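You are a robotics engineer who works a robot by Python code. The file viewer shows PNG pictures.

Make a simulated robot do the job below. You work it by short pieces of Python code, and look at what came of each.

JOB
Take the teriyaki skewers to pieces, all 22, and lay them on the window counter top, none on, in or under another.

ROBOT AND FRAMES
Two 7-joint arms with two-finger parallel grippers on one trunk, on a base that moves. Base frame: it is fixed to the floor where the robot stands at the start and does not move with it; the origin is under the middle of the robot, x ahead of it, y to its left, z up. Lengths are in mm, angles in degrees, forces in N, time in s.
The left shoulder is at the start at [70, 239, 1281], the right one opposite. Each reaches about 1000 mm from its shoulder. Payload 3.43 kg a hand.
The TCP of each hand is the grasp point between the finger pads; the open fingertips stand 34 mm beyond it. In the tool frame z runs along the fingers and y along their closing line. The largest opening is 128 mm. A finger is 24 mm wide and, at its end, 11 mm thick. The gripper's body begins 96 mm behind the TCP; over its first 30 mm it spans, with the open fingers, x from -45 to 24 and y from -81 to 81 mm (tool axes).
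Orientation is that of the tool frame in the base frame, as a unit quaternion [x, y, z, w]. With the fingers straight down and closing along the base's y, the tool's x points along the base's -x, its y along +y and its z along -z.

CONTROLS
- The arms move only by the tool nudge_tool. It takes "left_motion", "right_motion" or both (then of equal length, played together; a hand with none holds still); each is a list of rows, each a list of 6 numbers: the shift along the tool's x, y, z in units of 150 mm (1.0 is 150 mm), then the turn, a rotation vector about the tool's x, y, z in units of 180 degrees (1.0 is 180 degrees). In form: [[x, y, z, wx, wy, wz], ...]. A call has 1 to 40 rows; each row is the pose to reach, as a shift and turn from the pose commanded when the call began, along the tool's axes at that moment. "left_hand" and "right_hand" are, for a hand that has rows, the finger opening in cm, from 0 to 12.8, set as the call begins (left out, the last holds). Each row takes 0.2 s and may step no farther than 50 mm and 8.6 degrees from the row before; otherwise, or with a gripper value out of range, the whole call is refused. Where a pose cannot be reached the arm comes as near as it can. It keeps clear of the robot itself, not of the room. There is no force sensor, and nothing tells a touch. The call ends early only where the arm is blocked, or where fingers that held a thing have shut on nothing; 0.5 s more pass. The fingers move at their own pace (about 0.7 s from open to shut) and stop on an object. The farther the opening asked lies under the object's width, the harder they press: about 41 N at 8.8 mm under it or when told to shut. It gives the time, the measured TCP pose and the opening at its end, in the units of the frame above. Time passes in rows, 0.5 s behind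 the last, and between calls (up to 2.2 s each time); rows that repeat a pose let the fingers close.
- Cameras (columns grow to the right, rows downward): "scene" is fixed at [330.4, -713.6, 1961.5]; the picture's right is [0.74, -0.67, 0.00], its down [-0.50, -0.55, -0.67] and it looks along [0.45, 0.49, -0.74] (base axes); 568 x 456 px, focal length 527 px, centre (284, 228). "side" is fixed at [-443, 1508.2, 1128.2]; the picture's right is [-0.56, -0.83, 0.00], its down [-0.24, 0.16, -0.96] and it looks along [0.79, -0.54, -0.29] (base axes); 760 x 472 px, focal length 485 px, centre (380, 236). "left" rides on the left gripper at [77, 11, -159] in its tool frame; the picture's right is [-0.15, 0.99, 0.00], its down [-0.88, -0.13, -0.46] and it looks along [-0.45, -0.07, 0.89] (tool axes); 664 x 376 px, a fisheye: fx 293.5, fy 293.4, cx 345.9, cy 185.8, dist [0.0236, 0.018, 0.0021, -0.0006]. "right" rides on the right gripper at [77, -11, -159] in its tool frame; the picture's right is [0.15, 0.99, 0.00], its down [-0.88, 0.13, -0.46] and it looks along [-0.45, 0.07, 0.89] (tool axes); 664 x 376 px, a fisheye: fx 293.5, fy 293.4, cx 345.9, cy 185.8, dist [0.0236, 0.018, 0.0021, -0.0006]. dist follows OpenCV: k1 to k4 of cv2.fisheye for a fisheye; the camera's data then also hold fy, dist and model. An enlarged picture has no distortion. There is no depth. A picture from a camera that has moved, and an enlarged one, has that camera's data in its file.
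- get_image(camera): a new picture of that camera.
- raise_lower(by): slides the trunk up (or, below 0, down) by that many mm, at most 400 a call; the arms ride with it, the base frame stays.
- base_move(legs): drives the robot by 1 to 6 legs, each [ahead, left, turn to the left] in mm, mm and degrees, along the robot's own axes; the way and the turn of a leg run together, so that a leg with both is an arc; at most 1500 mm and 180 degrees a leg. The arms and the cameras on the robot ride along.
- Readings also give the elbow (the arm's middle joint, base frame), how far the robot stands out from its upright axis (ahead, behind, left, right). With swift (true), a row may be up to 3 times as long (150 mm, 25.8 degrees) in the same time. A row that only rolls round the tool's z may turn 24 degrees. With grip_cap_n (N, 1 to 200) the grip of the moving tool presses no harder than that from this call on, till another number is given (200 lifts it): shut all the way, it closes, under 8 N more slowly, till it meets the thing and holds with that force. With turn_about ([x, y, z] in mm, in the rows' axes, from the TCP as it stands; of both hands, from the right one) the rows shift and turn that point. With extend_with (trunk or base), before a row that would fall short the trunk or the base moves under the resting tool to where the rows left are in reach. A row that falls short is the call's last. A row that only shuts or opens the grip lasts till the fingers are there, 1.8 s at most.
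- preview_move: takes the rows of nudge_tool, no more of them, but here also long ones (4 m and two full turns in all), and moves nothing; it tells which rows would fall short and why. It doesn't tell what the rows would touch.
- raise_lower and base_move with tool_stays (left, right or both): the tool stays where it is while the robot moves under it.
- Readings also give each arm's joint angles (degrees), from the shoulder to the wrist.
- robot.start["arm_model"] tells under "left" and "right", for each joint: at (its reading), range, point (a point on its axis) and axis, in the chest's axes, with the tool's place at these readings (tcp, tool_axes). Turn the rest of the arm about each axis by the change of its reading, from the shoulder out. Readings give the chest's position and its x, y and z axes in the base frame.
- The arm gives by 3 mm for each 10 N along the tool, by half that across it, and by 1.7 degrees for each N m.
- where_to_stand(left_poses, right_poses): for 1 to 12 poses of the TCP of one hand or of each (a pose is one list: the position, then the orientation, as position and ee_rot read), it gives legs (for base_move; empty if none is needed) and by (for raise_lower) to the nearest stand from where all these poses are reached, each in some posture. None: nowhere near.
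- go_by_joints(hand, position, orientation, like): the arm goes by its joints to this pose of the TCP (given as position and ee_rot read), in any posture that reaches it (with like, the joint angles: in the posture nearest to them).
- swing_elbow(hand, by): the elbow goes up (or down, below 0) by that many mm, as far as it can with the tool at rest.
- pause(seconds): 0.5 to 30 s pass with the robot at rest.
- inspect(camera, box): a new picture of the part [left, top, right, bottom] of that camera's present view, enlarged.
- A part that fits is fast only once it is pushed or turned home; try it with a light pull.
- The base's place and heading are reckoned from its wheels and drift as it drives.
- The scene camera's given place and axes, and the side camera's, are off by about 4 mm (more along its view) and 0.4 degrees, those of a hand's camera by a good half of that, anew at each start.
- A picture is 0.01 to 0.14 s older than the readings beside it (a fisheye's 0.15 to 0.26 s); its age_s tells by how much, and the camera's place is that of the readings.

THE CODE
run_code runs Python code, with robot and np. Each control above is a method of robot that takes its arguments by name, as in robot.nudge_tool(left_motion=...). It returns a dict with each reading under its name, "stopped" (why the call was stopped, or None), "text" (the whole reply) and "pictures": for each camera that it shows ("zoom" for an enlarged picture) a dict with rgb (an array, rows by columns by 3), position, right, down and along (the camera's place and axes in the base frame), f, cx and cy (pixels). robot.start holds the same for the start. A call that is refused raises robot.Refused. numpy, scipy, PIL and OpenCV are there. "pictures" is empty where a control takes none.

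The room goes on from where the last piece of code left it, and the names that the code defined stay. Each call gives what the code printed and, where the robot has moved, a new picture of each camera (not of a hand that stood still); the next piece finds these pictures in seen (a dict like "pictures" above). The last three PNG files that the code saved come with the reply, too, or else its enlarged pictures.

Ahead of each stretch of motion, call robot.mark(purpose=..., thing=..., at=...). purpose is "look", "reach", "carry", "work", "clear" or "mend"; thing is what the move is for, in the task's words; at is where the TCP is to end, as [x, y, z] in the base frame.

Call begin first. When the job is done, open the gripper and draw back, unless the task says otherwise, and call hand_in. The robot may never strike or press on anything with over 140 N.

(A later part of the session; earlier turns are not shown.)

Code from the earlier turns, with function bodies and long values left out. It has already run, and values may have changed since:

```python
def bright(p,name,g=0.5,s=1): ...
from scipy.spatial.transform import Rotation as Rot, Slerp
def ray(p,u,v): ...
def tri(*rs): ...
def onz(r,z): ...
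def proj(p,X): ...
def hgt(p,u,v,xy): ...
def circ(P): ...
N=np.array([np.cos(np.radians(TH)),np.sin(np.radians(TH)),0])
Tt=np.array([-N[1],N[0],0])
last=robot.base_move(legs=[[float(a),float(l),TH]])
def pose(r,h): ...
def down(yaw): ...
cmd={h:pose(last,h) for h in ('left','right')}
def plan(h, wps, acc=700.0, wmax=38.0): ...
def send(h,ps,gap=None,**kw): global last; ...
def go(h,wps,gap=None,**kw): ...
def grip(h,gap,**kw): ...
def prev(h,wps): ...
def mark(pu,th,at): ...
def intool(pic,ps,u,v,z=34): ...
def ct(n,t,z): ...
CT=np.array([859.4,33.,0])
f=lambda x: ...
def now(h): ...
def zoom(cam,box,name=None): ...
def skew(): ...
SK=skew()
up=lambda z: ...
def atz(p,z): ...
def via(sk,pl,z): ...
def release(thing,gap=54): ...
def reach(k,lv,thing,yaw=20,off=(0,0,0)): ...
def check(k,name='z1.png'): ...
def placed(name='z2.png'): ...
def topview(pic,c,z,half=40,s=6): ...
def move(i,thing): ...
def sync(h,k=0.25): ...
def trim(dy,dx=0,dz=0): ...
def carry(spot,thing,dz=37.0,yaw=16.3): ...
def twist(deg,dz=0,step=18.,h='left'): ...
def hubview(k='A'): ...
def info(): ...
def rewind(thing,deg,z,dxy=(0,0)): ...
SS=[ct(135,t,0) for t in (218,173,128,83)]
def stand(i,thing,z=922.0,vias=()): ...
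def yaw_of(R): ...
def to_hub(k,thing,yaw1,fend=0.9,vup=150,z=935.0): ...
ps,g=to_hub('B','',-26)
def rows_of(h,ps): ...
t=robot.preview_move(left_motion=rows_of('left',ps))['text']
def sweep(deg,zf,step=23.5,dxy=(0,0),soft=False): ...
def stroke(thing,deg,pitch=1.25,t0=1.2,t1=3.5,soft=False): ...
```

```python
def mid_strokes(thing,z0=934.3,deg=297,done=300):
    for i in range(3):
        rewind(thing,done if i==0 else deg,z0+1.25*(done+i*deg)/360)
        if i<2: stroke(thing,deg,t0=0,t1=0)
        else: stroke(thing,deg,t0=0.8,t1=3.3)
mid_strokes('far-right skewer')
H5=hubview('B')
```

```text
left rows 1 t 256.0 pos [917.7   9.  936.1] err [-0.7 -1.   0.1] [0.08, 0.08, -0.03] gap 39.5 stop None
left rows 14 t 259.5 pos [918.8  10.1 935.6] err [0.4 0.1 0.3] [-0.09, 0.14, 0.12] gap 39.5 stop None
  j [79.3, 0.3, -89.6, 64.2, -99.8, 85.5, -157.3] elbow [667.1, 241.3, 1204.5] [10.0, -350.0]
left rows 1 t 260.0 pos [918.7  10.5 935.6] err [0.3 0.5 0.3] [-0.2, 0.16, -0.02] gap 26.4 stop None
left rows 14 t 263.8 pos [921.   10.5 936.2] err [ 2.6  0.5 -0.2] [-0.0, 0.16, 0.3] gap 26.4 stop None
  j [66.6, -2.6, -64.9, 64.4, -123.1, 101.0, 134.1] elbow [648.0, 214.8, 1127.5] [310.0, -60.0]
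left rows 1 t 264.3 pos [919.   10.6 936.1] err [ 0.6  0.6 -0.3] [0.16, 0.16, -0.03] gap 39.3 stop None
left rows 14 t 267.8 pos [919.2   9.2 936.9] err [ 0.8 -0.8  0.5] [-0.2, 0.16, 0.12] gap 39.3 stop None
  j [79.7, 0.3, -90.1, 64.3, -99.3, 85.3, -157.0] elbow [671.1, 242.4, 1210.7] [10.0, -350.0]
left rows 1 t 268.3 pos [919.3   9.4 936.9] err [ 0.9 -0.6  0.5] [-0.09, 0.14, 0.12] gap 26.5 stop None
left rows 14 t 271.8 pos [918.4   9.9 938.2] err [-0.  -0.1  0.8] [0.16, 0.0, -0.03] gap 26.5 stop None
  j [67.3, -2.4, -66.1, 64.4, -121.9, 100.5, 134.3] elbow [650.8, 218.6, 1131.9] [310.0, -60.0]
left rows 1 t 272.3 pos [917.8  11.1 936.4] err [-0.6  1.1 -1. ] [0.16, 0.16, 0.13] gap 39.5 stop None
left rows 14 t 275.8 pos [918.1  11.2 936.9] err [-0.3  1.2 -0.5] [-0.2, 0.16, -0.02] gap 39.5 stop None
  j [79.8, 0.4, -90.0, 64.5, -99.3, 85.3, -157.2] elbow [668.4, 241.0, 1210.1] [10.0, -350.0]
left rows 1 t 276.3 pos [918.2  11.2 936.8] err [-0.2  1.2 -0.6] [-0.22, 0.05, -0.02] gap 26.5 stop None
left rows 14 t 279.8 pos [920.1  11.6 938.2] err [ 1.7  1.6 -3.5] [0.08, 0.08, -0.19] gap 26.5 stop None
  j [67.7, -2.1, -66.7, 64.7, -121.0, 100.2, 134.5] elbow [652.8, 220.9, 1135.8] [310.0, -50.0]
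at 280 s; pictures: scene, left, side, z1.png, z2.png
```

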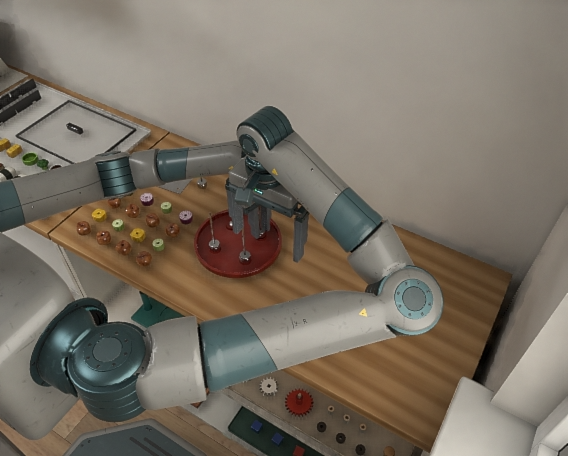

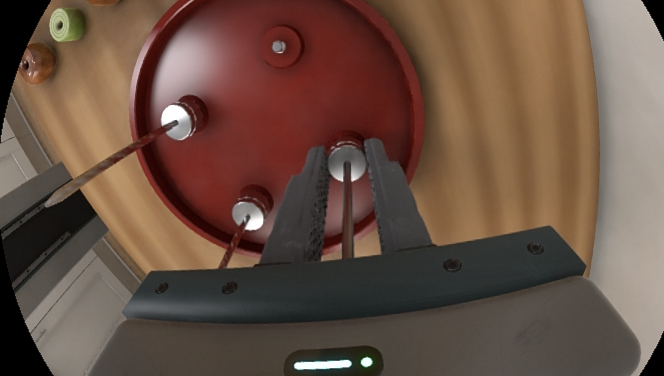

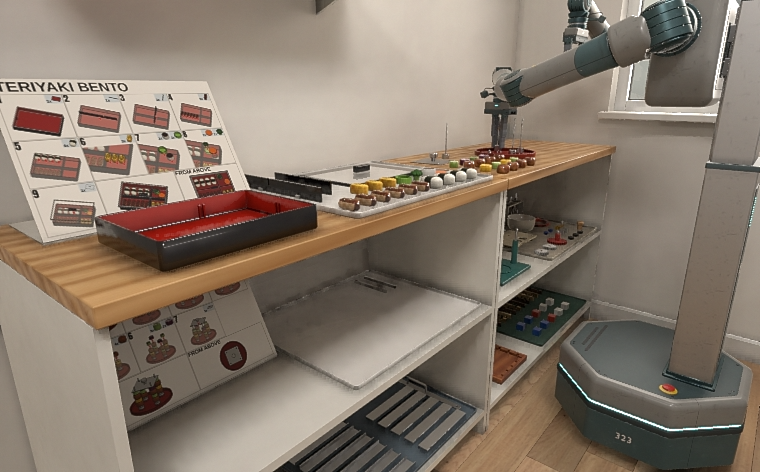

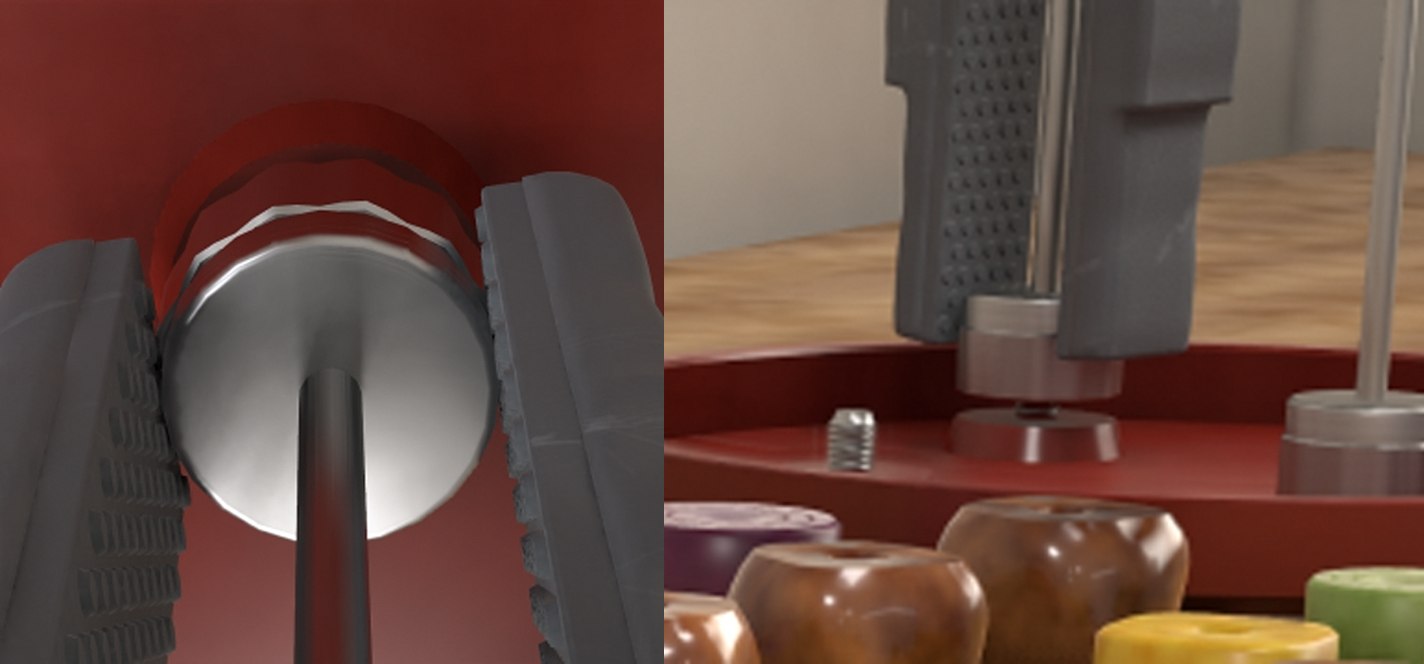

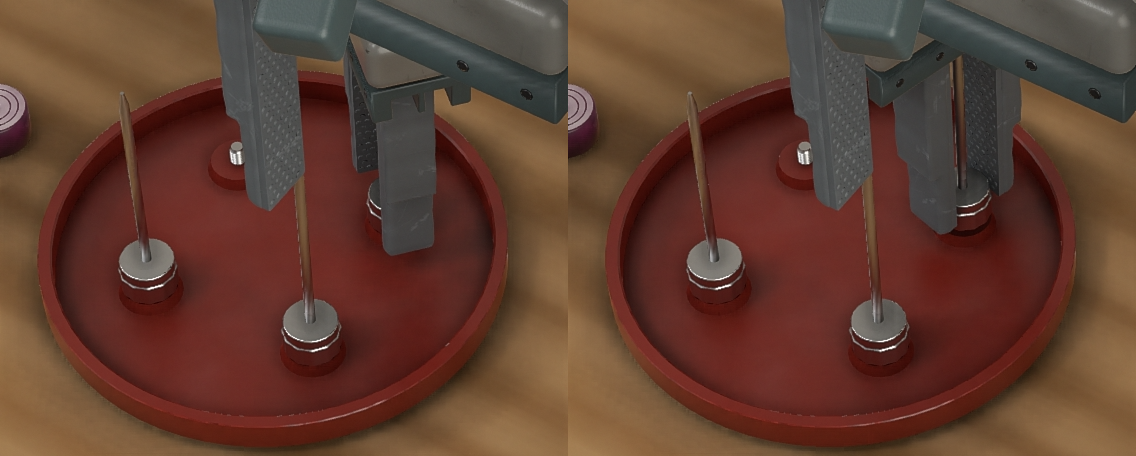

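```python
rewind('far-right skewer',297,938.4)
stroke('far-right skewer',312.3)
H5=hubview('B')
```

```text
left rows 1 t 280.5 pos [919.   10.3 941.3] err [ 0.6  0.3 -0.4] [-0.0, 0.16, -0.03] gap 38.6 stop None
left rows 14 t 283.9 pos [919.   10.8 938.8] err [0.6 0.8 0.4] [-0.03, -0.11, 0.12] gap 38.6 stop None
  j [80.3, 0.4, -90.8, 64.6, -98.6, 84.9, -156.8] elbow [671.7, 244.2, 1214.7] [10.0, -350.0]
left rows 1 t 284.5 pos [918.9  10.9 938.8] err [0.5 0.9 0.4] [0.03, 0.11, 0.12] gap 26.8 stop None
left rows 15 t 288.2 pos [919.2  10.8 943. ] err [0.8 0.8 0. ] [0.14, 0.18, -0.04] gap 26.8 stop None
  j [67.1, -2.5, -64.9, 64.9, -122.5, 101.5, 149.5] elbow [650.3, 218.9, 1132.1] [320.0, -40.0]
at 288 s; pictures: scene, left, side, z1.png, z2.png
```

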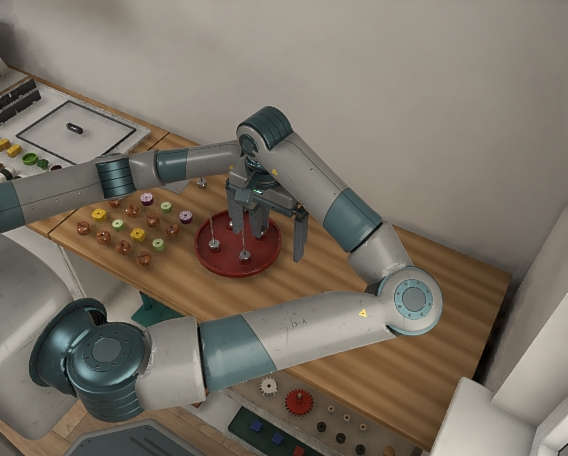

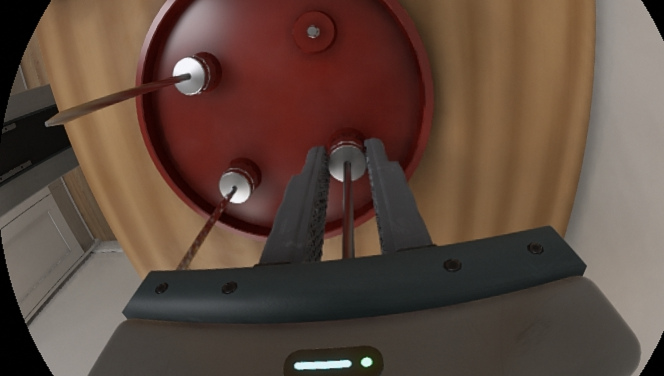

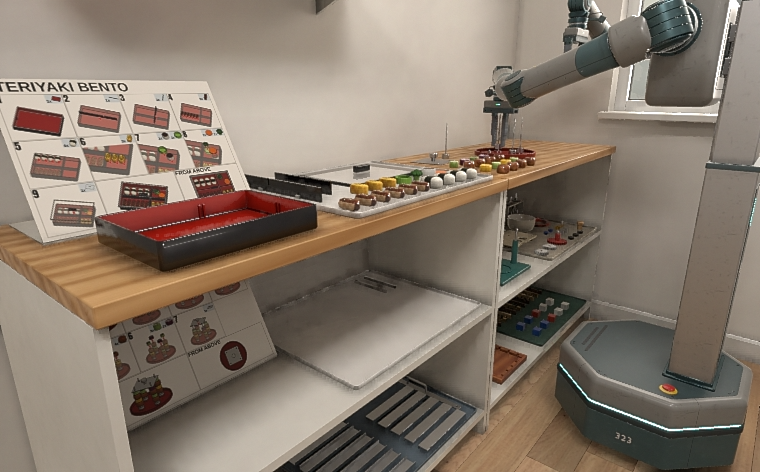

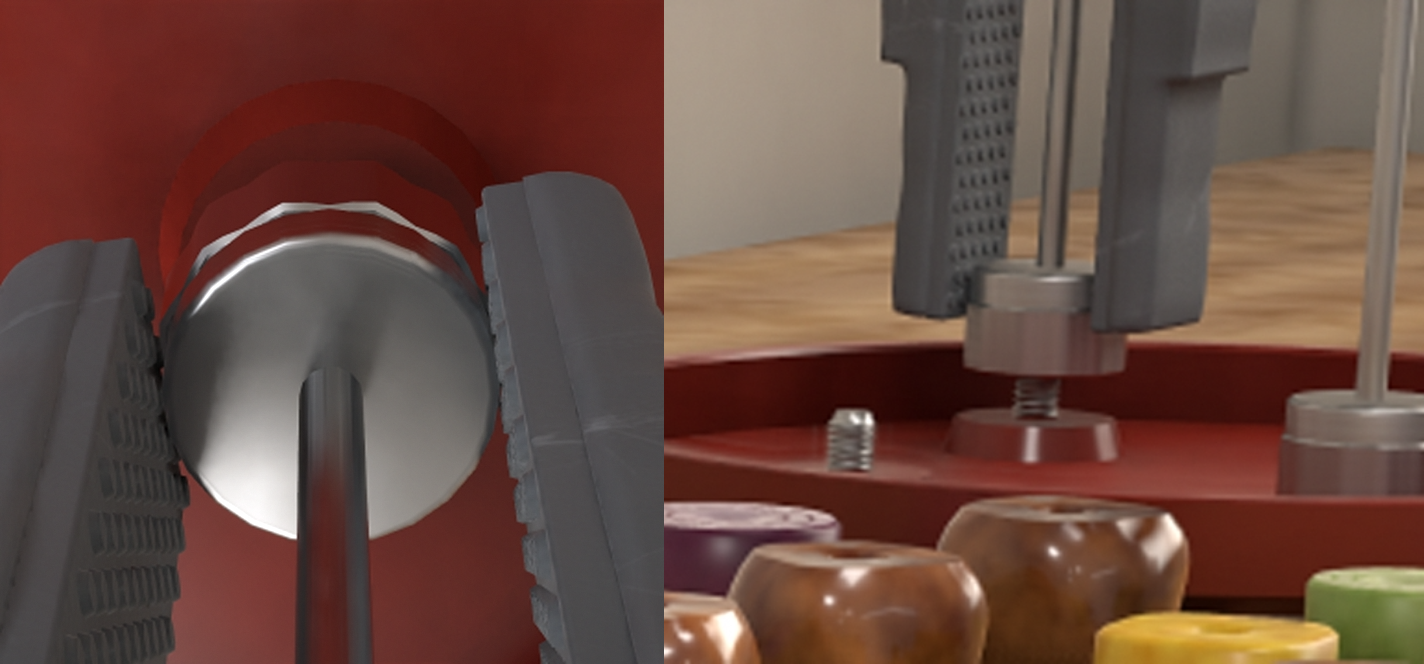

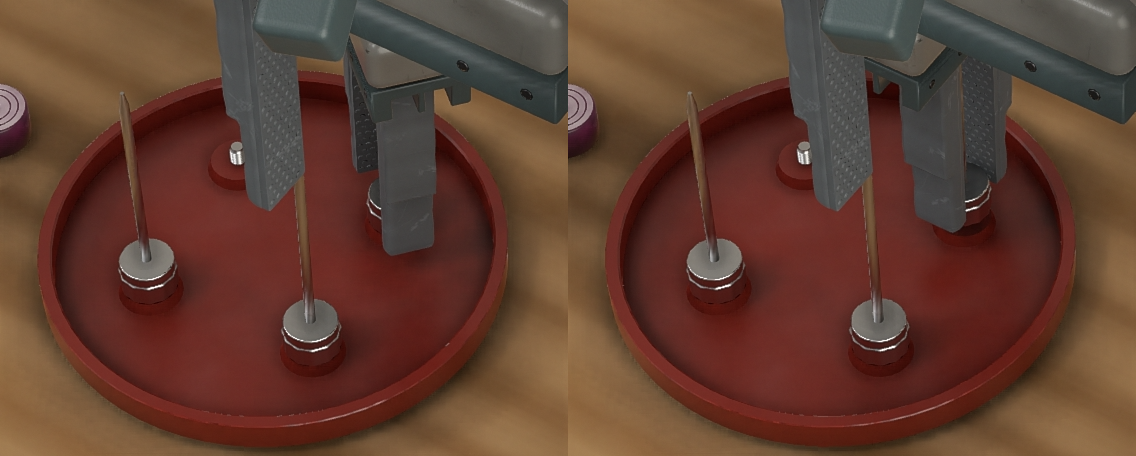

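```python
stand(1,'far-right skewer',z=921.3)
```

```text
left rows 16 t 291.7 pos [942.6 237.8 923. ] err [2.2 0.9 1.7] [-0.02, 0.16, -0.04] gap 26.8 stop None
at 292 s; pictures: scene, left, side, z1.png
```

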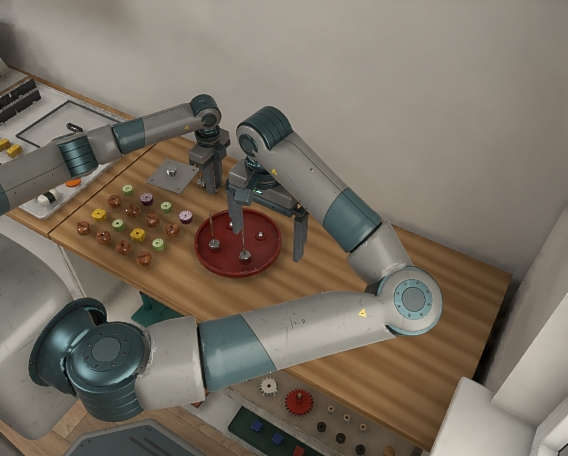

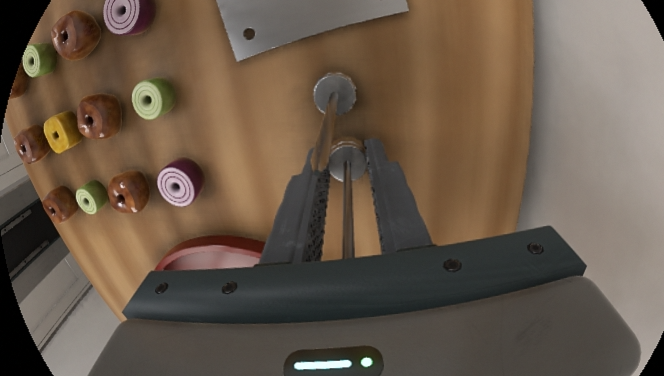

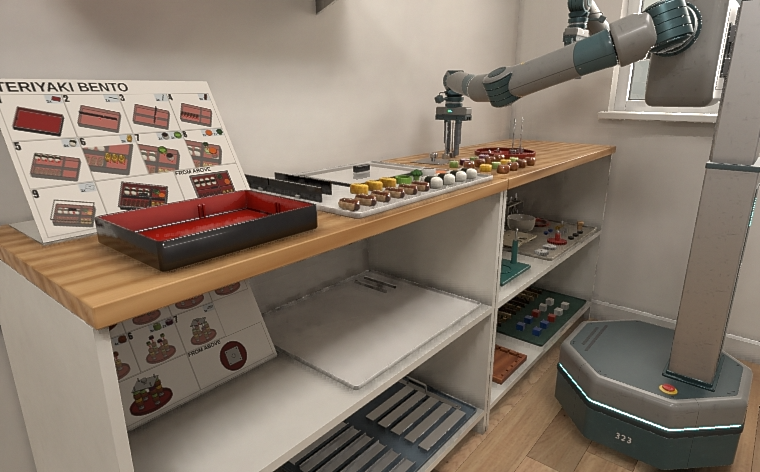

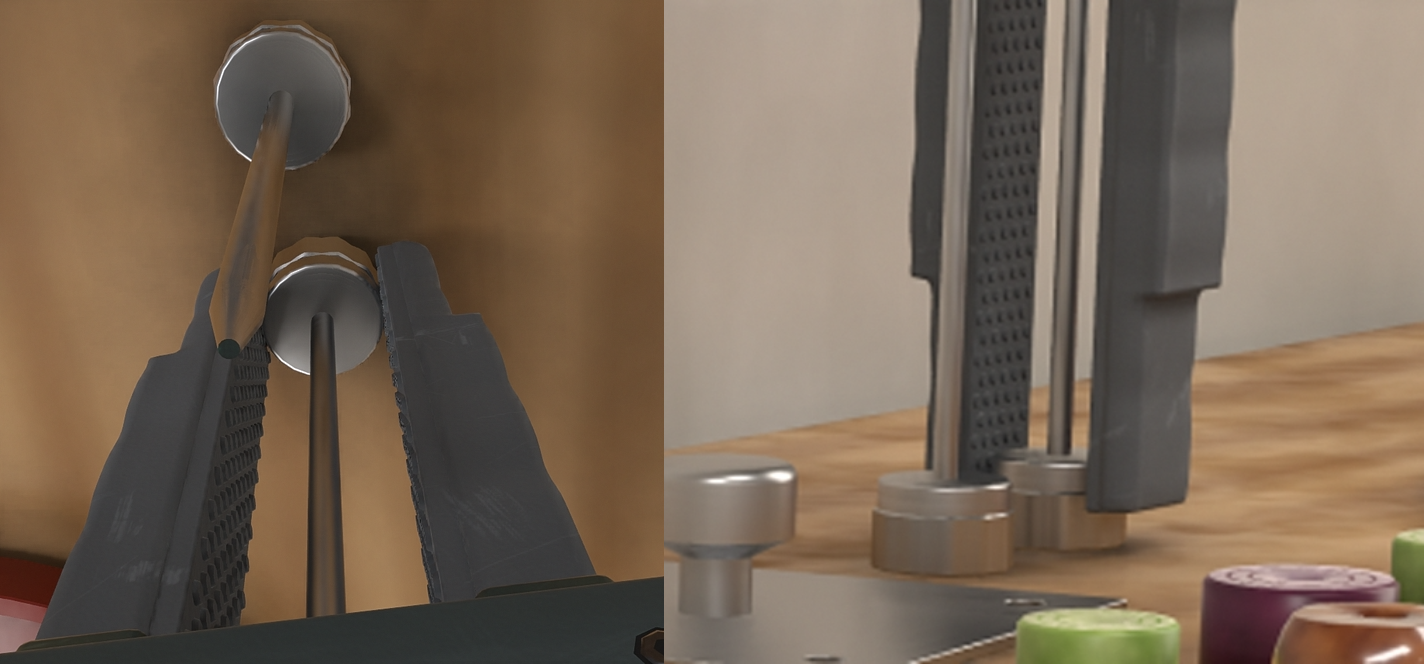

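```python
def to_hub(k,yaw1,viap,fend=0.95,z=934.5,v=170):
    p,R=cmd['left'];g=atz(SK[k],z);y0=yaw_of(R)%360
    ps=plan('left',[(p+up(30),None,120,14),(p-45*Tt+up(100),None,170,30),(atz(viap,1098),None,v,25),(atz(g,1100),None,v,22),(g+up(22),None,120,0),(g,None,45,0)])
    n=len(ps);i0=next(i for i,(q,_) in enumerate(ps) if np.linalg.norm((q-p)[:2])>55)
    m=int(round(n*fend))-i0;w=np.ones(m);w[0]=w[-1]=0.35;w[1]=w[-2]=0.75;fs=np.r_[np.zeros(i0),np.cumsum(w)/w.sum(),np.ones(n-m-i0)]
    ps=[(q,down(y0+(yaw1-y0)*f)) for (q,_),f in zip(ps,fs)]
    print(n,'max step',np.abs(np.diff(fs)).max()*(y0-yaw1))
    for (q,_),f in zip(ps,fs):print('  ',np.array([(q-CT)@N,(q-CT)@Tt,q[2],y0+(yaw1-y0)*f]))
    assert np.abs(np.diff(fs)).max()*(y0-yaw1)<25
    return ps,g
ps,g=to_hub('D',-26,ct(45,90,0),v=130)
t=robot.preview_move(left_motion=rows_of('left',ps))['text'];print(t)
assert t.startswith('every row')
release('far-right skewer',46)
mark('reach','hub of the near-left skewer',g)
send('left',ps,swift=True);info()
H4=hubview('D')
S=zoom('side',[430,100,545,170],'z3.png')
```

```text
21 max step 21.992957746478876
   [135.  173.  939.4 286.3]
   [135.  163.1 966.7 286.3]
   [135.  144.9 995.1 286.3]
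   [ 128.7  128.8 1021.3  286.3]
   [ 112.4  118.5 1040.6  278.6]
   [  93.7  110.6 1056.5  262.1]
   [  75.   102.7 1072.4  240.1]
   [  56.1   94.6 1087.9  218.1]
   [  34.4   84.4 1097.1  196.1]
   [  11.6   72.6 1098.7  174.1]
   [ -11.3   60.7 1099.2  152.1]
   [ -34.2   48.9 1099.3  130.1]
   [ -48.4   41.5 1083.1  108.2]
   [ -48.7   41.3 1059.2   86.2]
   [ -48.7   41.3 1035.4   64.2]
   [ -48.7   41.3 1011.6   42.2]
   [-48.7  41.3 987.8  20.2]
   [-48.7  41.3 964.1  -1.8]
   [-48.7  41.3 951.9 -18.3]
   [-48.7  41.3 943.  -26. ]
   [-48.7  41.3 934.5 -26. ]
every row is in reach
left rows 1 t 292.3 pos [941.4 237.6 921.8] err [1.  0.7 0.5] [0.05, 0.25, -0.04] gap 46.0 stop None
left rows 21 t 297.0 pos [800.6  59.4 934.2] err [-0.5  0.4 -0.3] [-0.22, 0.05, 0.23] gap 46.0 stop None
  j [79.4, 16.0, -93.1, 96.7, -101.0, 85.0, -140.0] elbow [629.7, 352.9, 1207.7] [30.0, -320.0]
at 297 s; pictures: scene, left, side, z1.png, z2.png, z3.png
```

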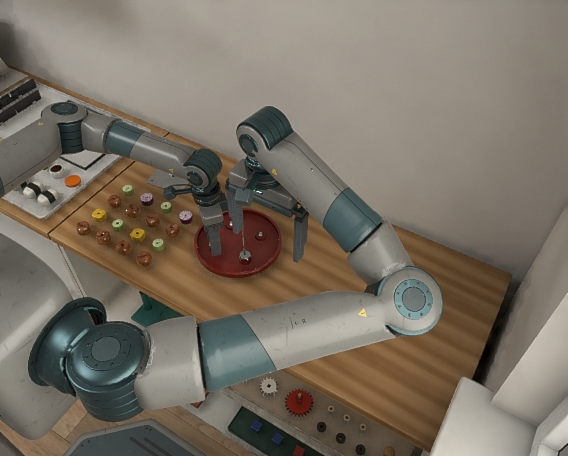

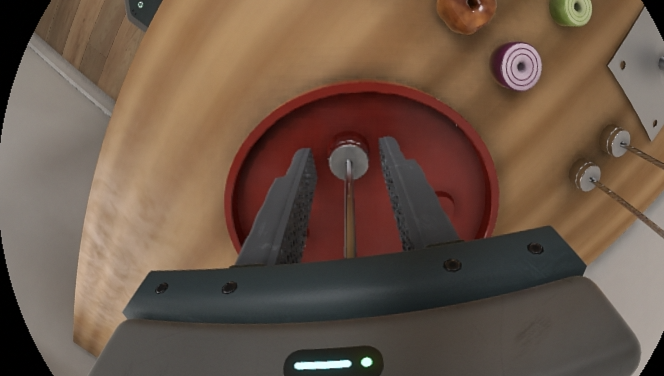

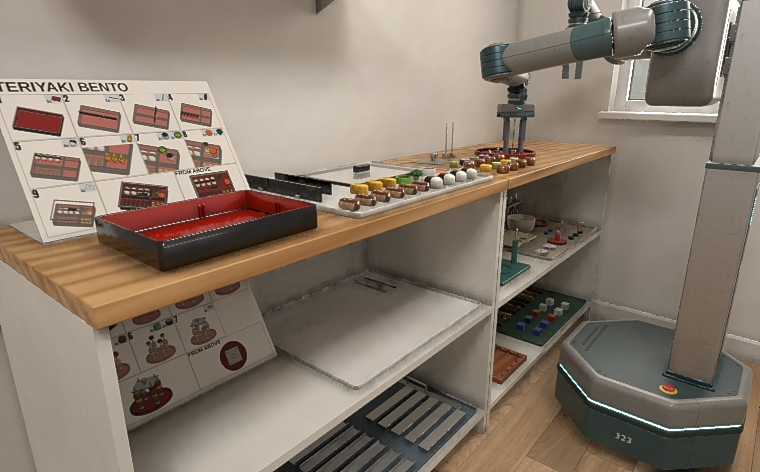

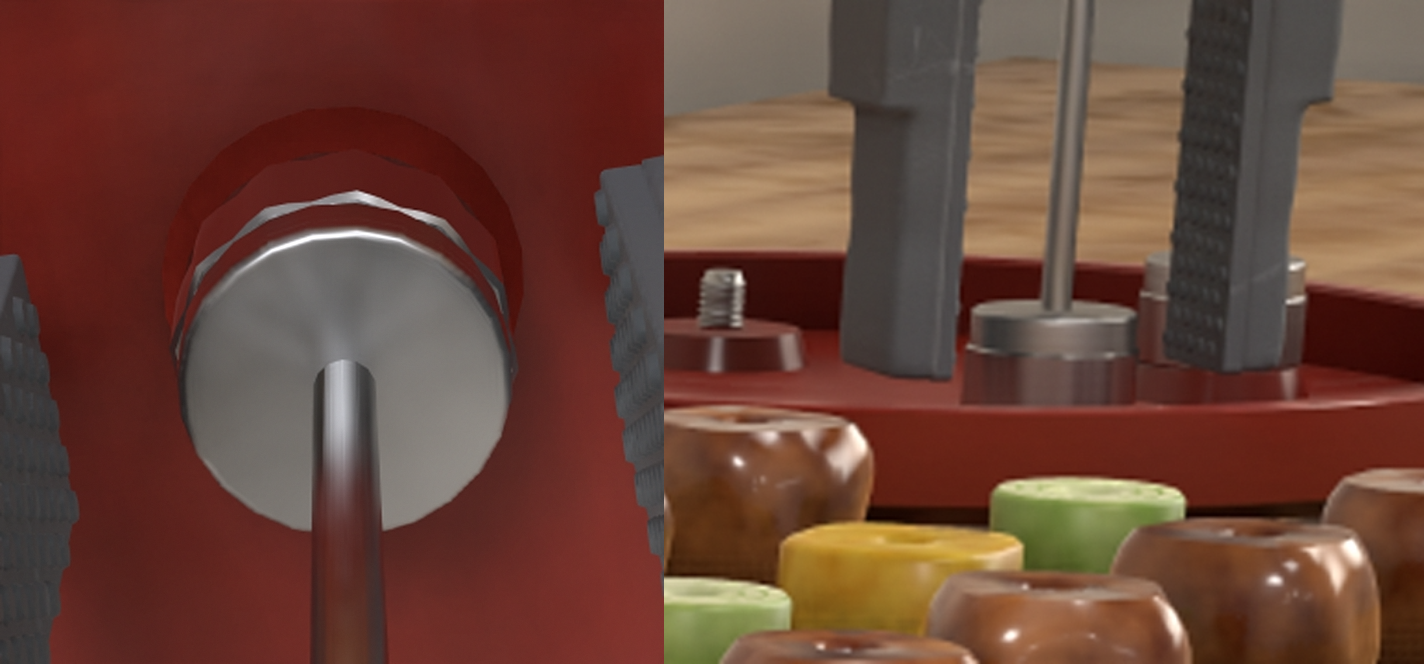

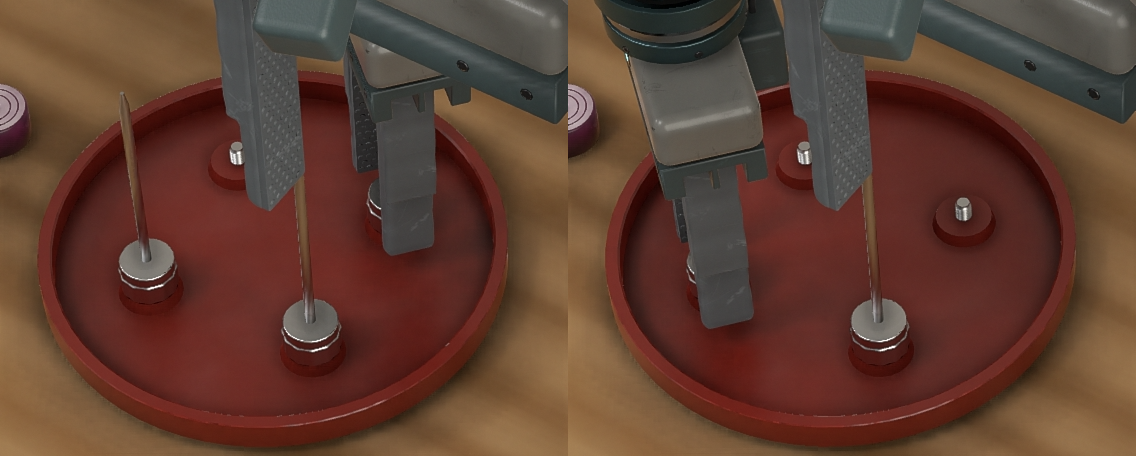

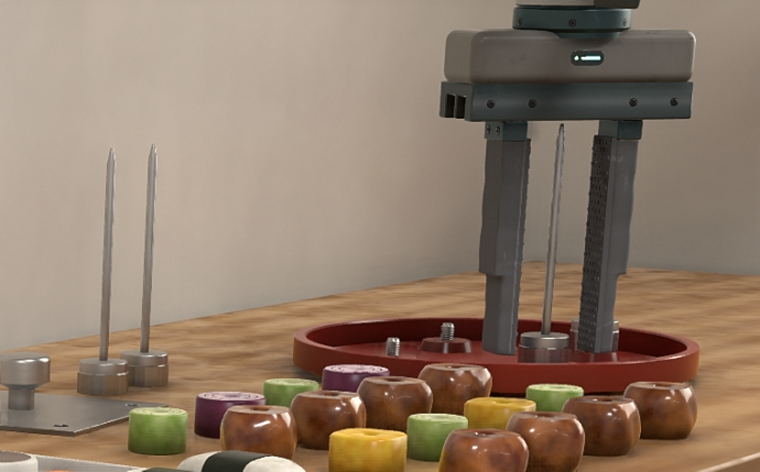

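```python
def stroke(thing,deg,pitch=1.25,t0=1.2,t1=3.5,soft=False,shift=None):
    p,R=cmd['left']
    if shift is not None:p=p+R.apply(shift)
    zf=lambda f:p[2]+pitch*deg/360*f+t0*min(1,f*5)+(t1-t0)*max(0,(f-0.8)/0.2)
    mark('work',thing,atz(p,zf(1)))
    send('left',[(p,R)],0);assert 23<last['left_finger_gap']<29
    send('left',sweep(deg,zf,soft=soft));info()
Ca=zoom('scene',[190,195,290,280])
stroke('near-left skewer',300,t0=0,t1=0,soft=True,shift=[0,1.0,0])
H5=hubview('D')
```

```text
left rows 1 t 298.0 pos [803.8  61.5 934.4] err [ 2.3  1.6 -0.1] [-0.09, 0.14, 0.23] gap 26.4 stop None
left rows 16 t 301.9 pos [802.5  60.9 934.1] err [ 1.   1.  -1.4] [0.08, 0.08, 0.21] gap 26.4 stop None
  j [59.9, 12.3, -65.7, 96.5, -119.0, 108.2, 151.7] elbow [598.4, 318.4, 1082.9] [330.0, -20.0]
at 302 s; pictures: scene, left, side, z1.png, z2.png
```

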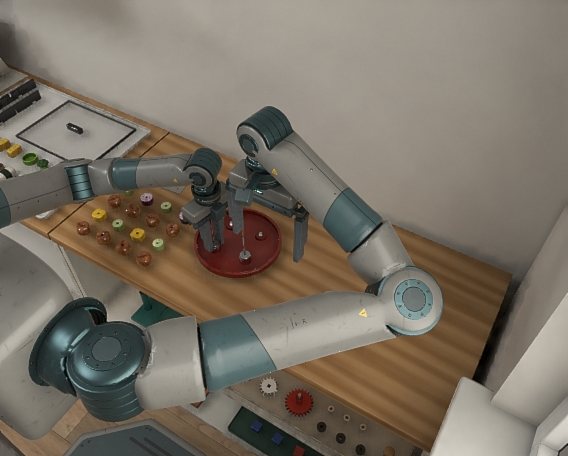

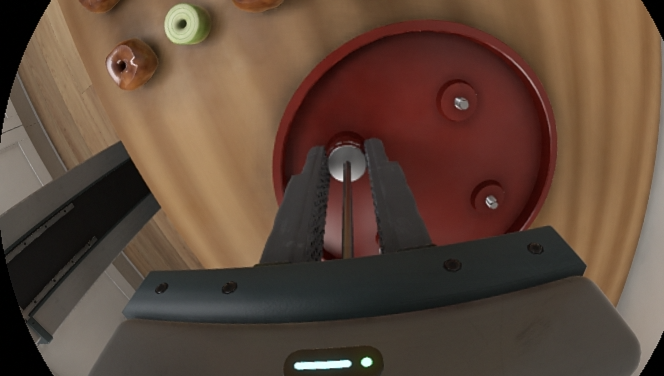

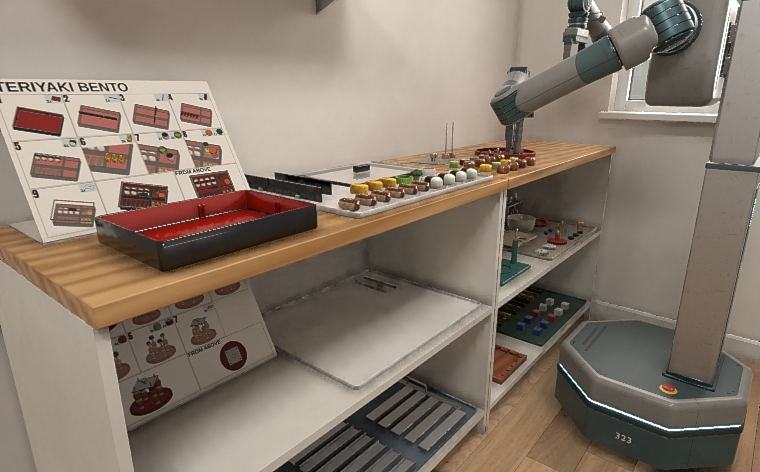

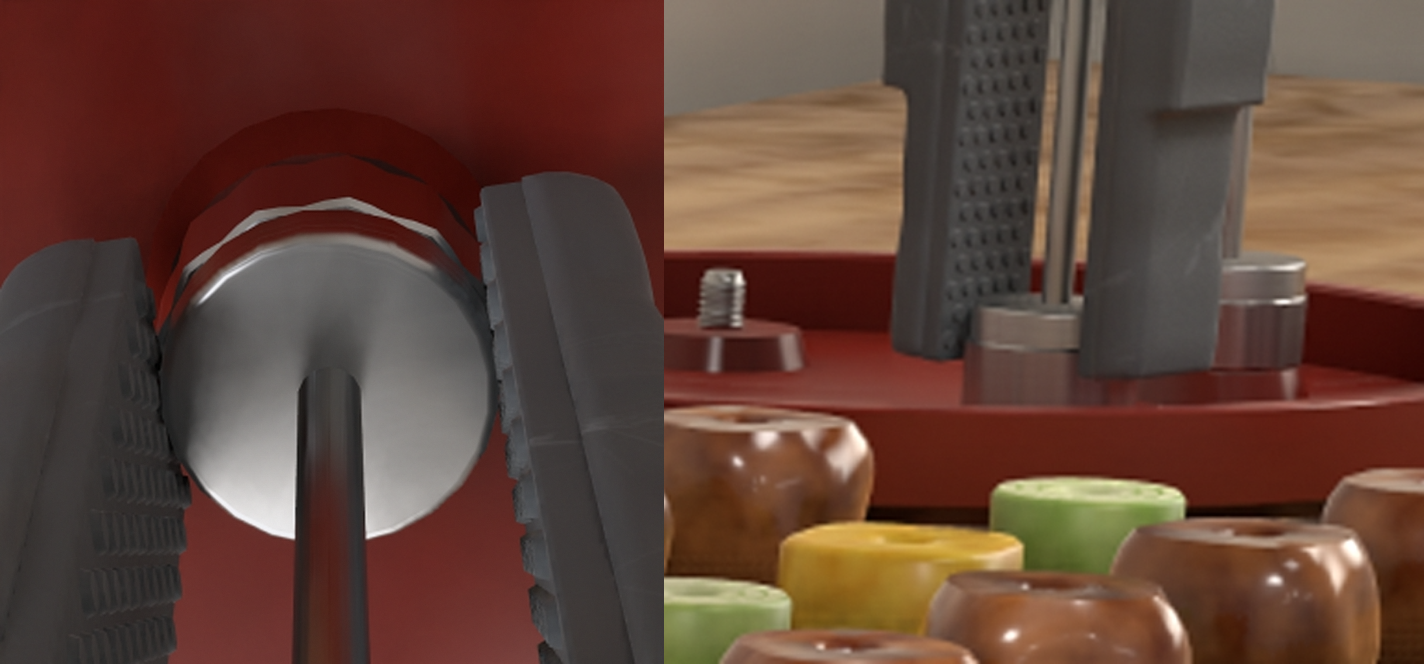

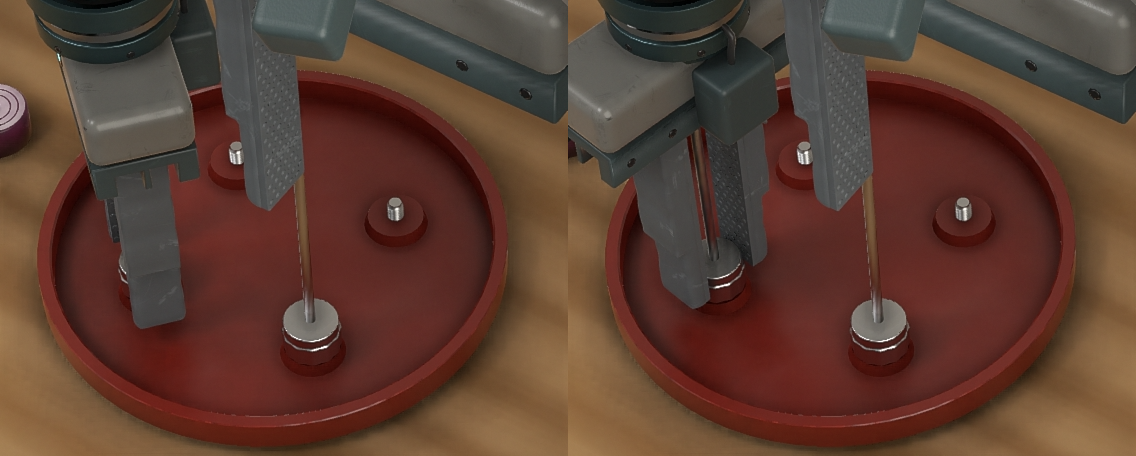

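```python
def mid_strokes(thing,z0=934.3,deg=297,done=300,first=300):
    for i in range(3):
        rewind(thing,first if i==0 else deg,z0+1.25*(done+i*deg)/360)
        if i<2: stroke(thing,deg,t0=0,t1=0)
        else: stroke(thing,deg,t0=0.8,t1=3.3)
        assert last['left_elbow'][2]>1040
mid_strokes('near-left skewer',z0=934.8,first=311)
H5=hubview('D')
```

```text
left rows 1 t 302.6 pos [802.   61.3 934.6] err [ 0.5  1.4 -0.9] [0.16, 0.17, 0.3] gap 39.5 stop None
left rows 15 t 306.2 pos [800.8  58.9 937.4] err [-0.7 -1.   1.6] [0.04, 0.11, 0.17] gap 39.5 stop None
  j [82.9, 15.6, -97.5, 96.6, -98.1, 81.6, -150.5] elbow [635.0, 353.3, 1229.0] [20.0, -330.0]
left rows 1 t 306.7 pos [800.7  59.2 937.5] err [-0.8 -0.7  1.7] [0.07, 0.22, 0.17] gap 26.8 stop None
left rows 14 t 310.2 pos [802.3  59.8 936.6] err [ 0.8 -0.1 -0.3] [0.16, -0.01, -0.07] gap 26.8 stop None
  j [67.0, 14.7, -75.4, 96.8, -111.9, 100.4, 141.6] elbow [611.4, 340.0, 1125.6] [310.0, -40.0]
left rows 1 t 311.1 pos [801.9  59.6 937.1] err [ 0.4 -0.3  0.2] [0.25, 0.06, -0.07] gap 38.8 stop None
left rows 14 t 314.6 pos [802.2  59.1 937.1] err [ 0.7 -0.8  0.2] [-0.14, 0.29, 0.17] gap 38.8 stop None
  j [83.1, 15.7, -97.5, 96.7, -97.8, 81.4, -150.5] elbow [633.8, 352.0, 1233.4] [20.0, -330.0]
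left rows 1 t 315.1 pos [802.4  59.4 937.1] err [ 0.9 -0.5  0.2] [0.0, 0.36, 0.17] gap 26.6 stop None
left rows 14 t 318.7 pos [801.8  60.7 938.6] err [0.3 0.8 0.7] [0.09, 0.07, 0.02] gap 26.6 stop None
  j [67.1, 14.7, -75.5, 96.6, -111.6, 100.2, 141.5] elbow [610.8, 340.6, 1131.9] [310.0, -40.0]
left rows 1 t 319.5 pos [801.7  60.6 938.1] err [0.2 0.7 0.2] [0.1, 0.24, 0.18] gap 38.7 stop None
left rows 14 t 322.9 pos [801.5  59.5 937.7] err [-0.  -0.4 -0.2] [0.15, 0.07, -0.09] gap 38.7 stop None
  j [83.2, 15.6, -97.6, 96.6, -97.8, 81.5, -150.5] elbow [636.4, 350.5, 1231.4] [20.0, -330.0]
left rows 1 t 323.4 pos [801.7  59.8 937.7] err [ 0.2 -0.1 -0.2] [0.15, 0.07, -0.09] gap 26.4 stop None
left rows 14 t 326.9 pos [800.9  59.8 939.3] err [-0.6 -0.1 -2.9] [0.07, -0.09, 0.02] gap 26.5 stop None
  j [67.8, 14.8, -76.2, 96.9, -111.0, 99.8, 142.1] elbow [611.2, 338.4, 1132.8] [310.0, -40.0]
at 327 s; pictures: scene, left, side, z1.png, z2.png
```

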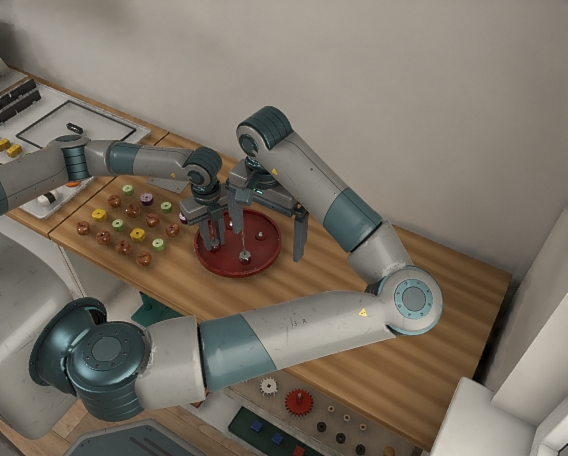

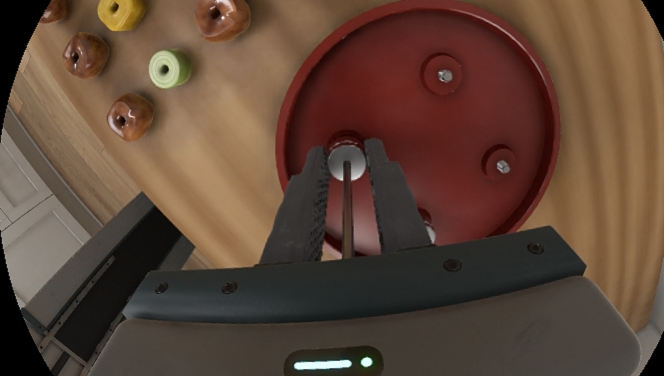

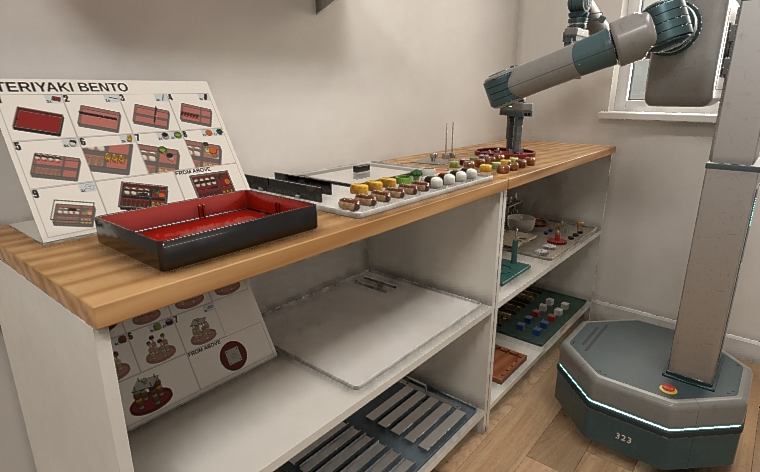

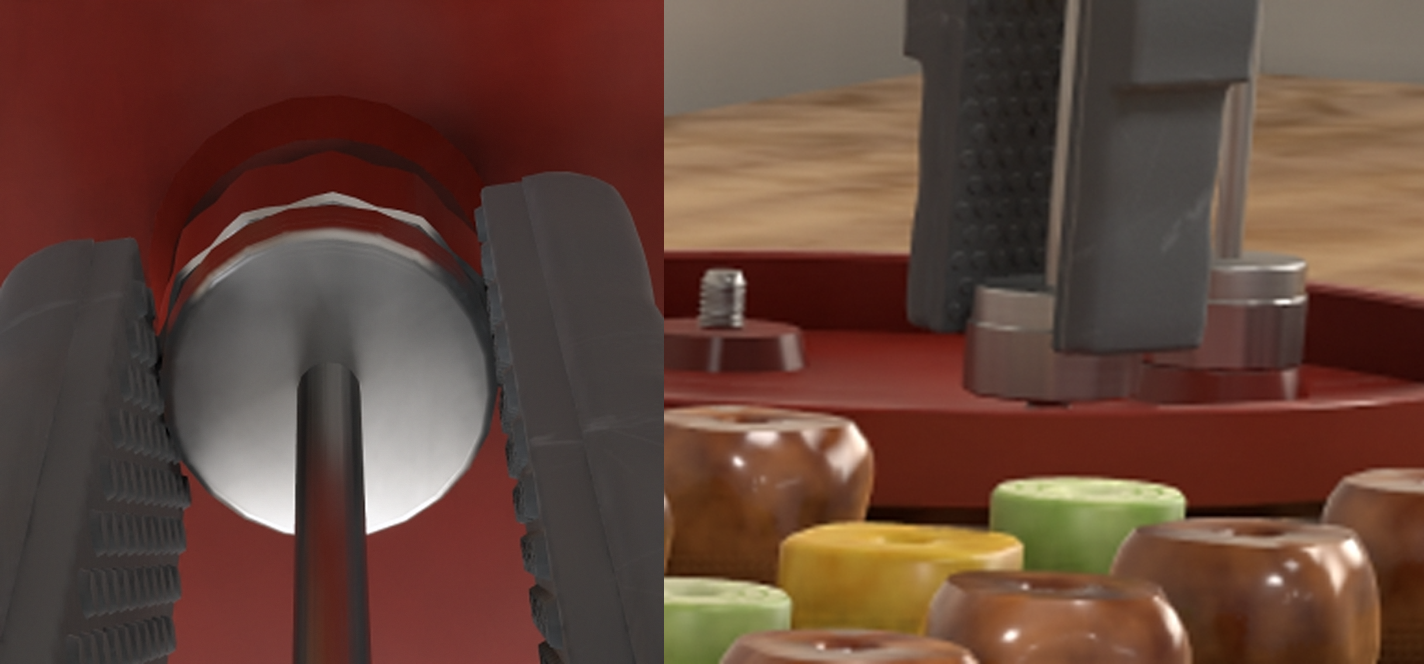

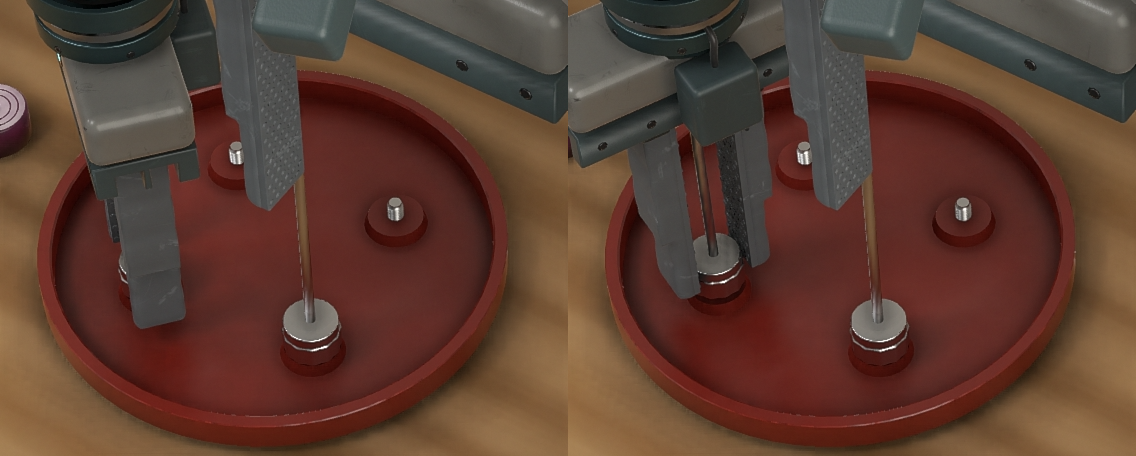

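```python
rewind('near-left skewer',299,938.7)
stroke('near-left skewer',312)
H5=hubview('D')
```

```text
left rows 1 t 327.6 pos [802.4  59.7 941.9] err [ 0.9 -0.2 -0.3] [0.25, 0.06, 0.02] gap 38.5 stop None
left rows 14 t 331.1 pos [801.5  59.6 938.1] err [-0.  -0.3 -0.6] [-0.14, 0.29, -0.01] gap 38.5 stop None
  j [83.3, 15.7, -97.6, 96.6, -97.5, 81.3, -152.7] elbow [635.3, 354.2, 1232.1] [20.0, -330.0]
left rows 1 t 331.6 pos [801.2  59.9 938.1] err [-0.3  0.  -0.6] [0.15, 0.07, 0.1] gap 26.6 stop None
left rows 15 t 335.3 pos [801.8  60.6 942.8] err [ 0.3  0.7 -0.5] [-0.0, -0.0, 0.08] gap 26.5 stop None
  j [67.1, 14.7, -74.6, 96.9, -111.5, 101.1, 154.6] elbow [612.9, 338.0, 1126.9] [330.0, -20.0]
at 335 s; pictures: scene, left, side, z1.png, z2.png
```

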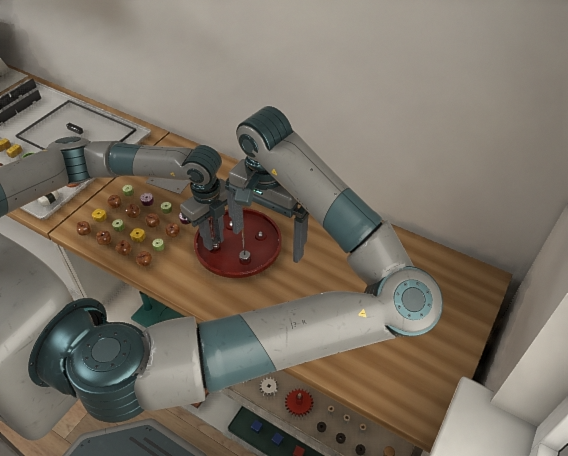

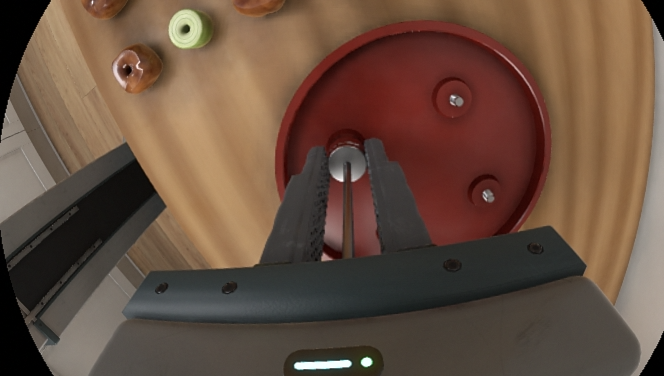

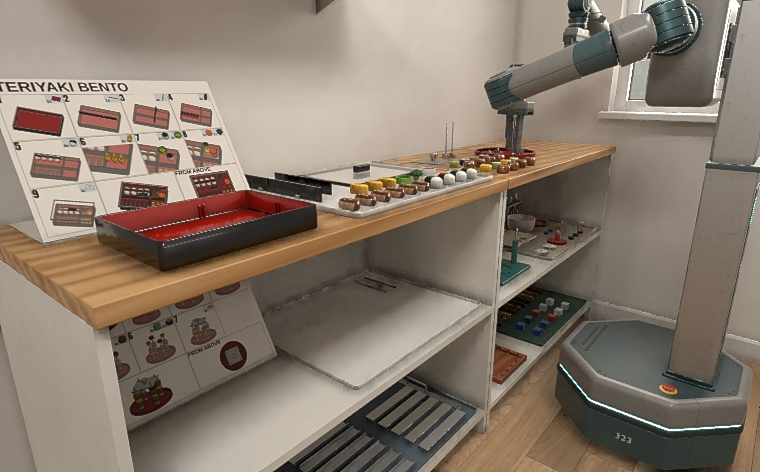

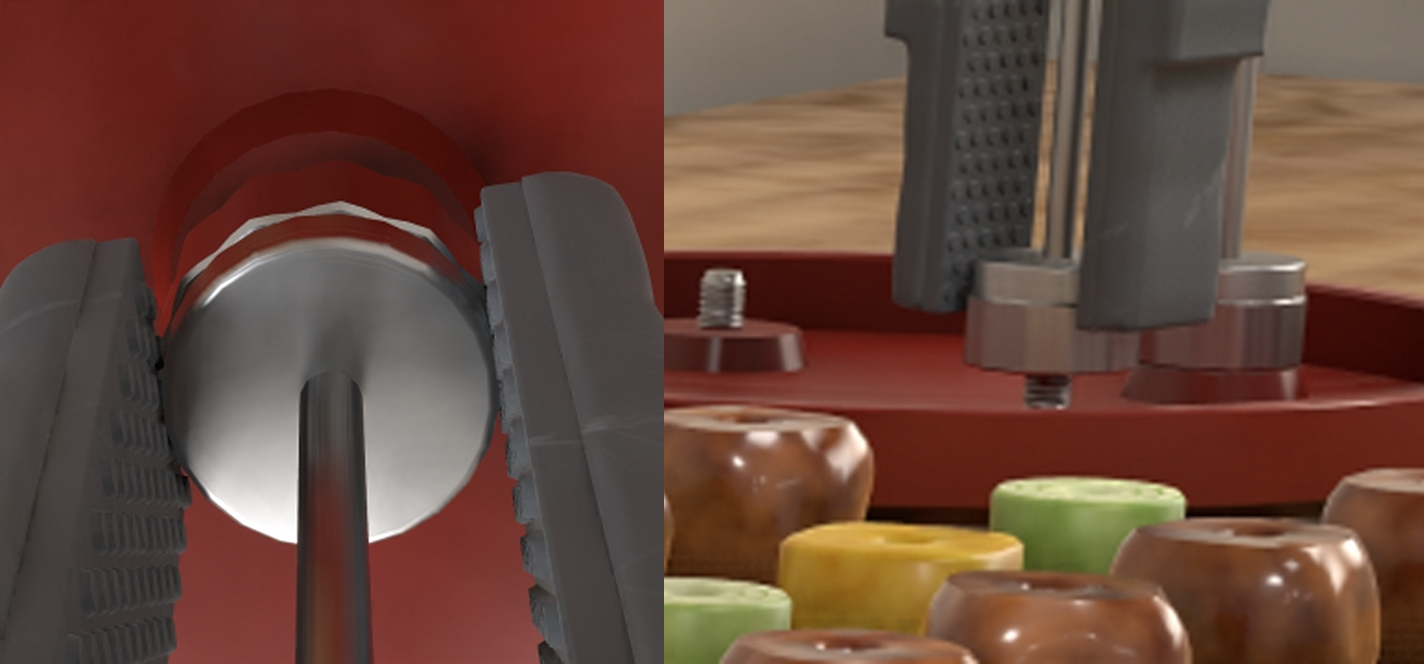

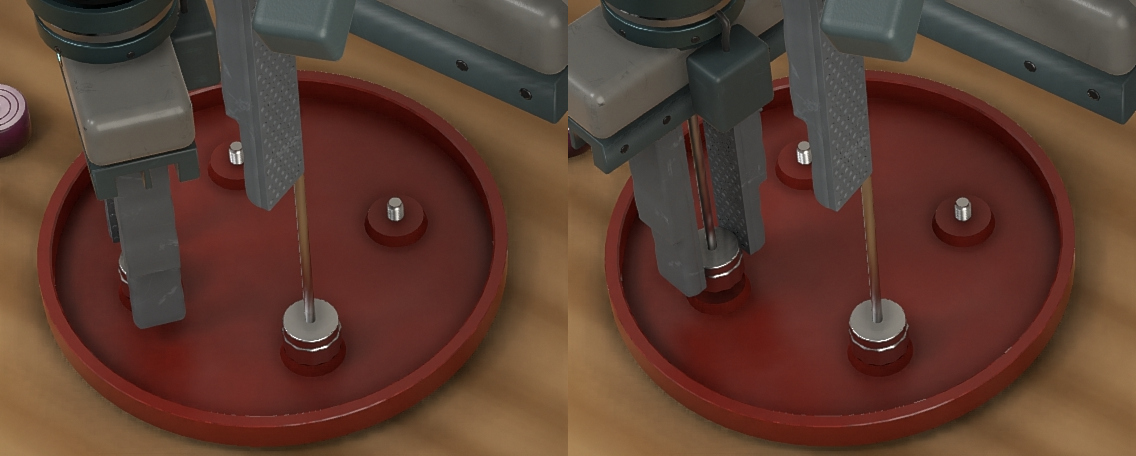

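```python
p=cmd['left'][0]
t=robot.preview_move(left_motion=rows_of('left',plan('left',[(atz(p,975),None,55,12),(atz(SS[2],968),down(286.3),120,22),(atz(SS[2],921),None,80,0)])))['text'];print(t)
assert t.startswith('every row')
stand(2,'near-left skewer',z=920.5);info()
ps,g=to_hub('C',-38,ct(70,50,0),v=100,fend=0.72,z=935.0) if False else (None,None)
```

```text
every row is in reach
left rows 15 t 338.6 pos [952.8 193.2 922.7] err [-0.2 -0.5  2.2] [-0.0, -0.0, -0.04] gap 26.5 stop None
  j [72.2, 11.4, -72.4, 57.3, -112.3, 91.5, 133.4] elbow [634.4, 322.8, 1160.3] [300.0, -40.0]
at 339 s; pictures: scene, left, side, z1.png
```

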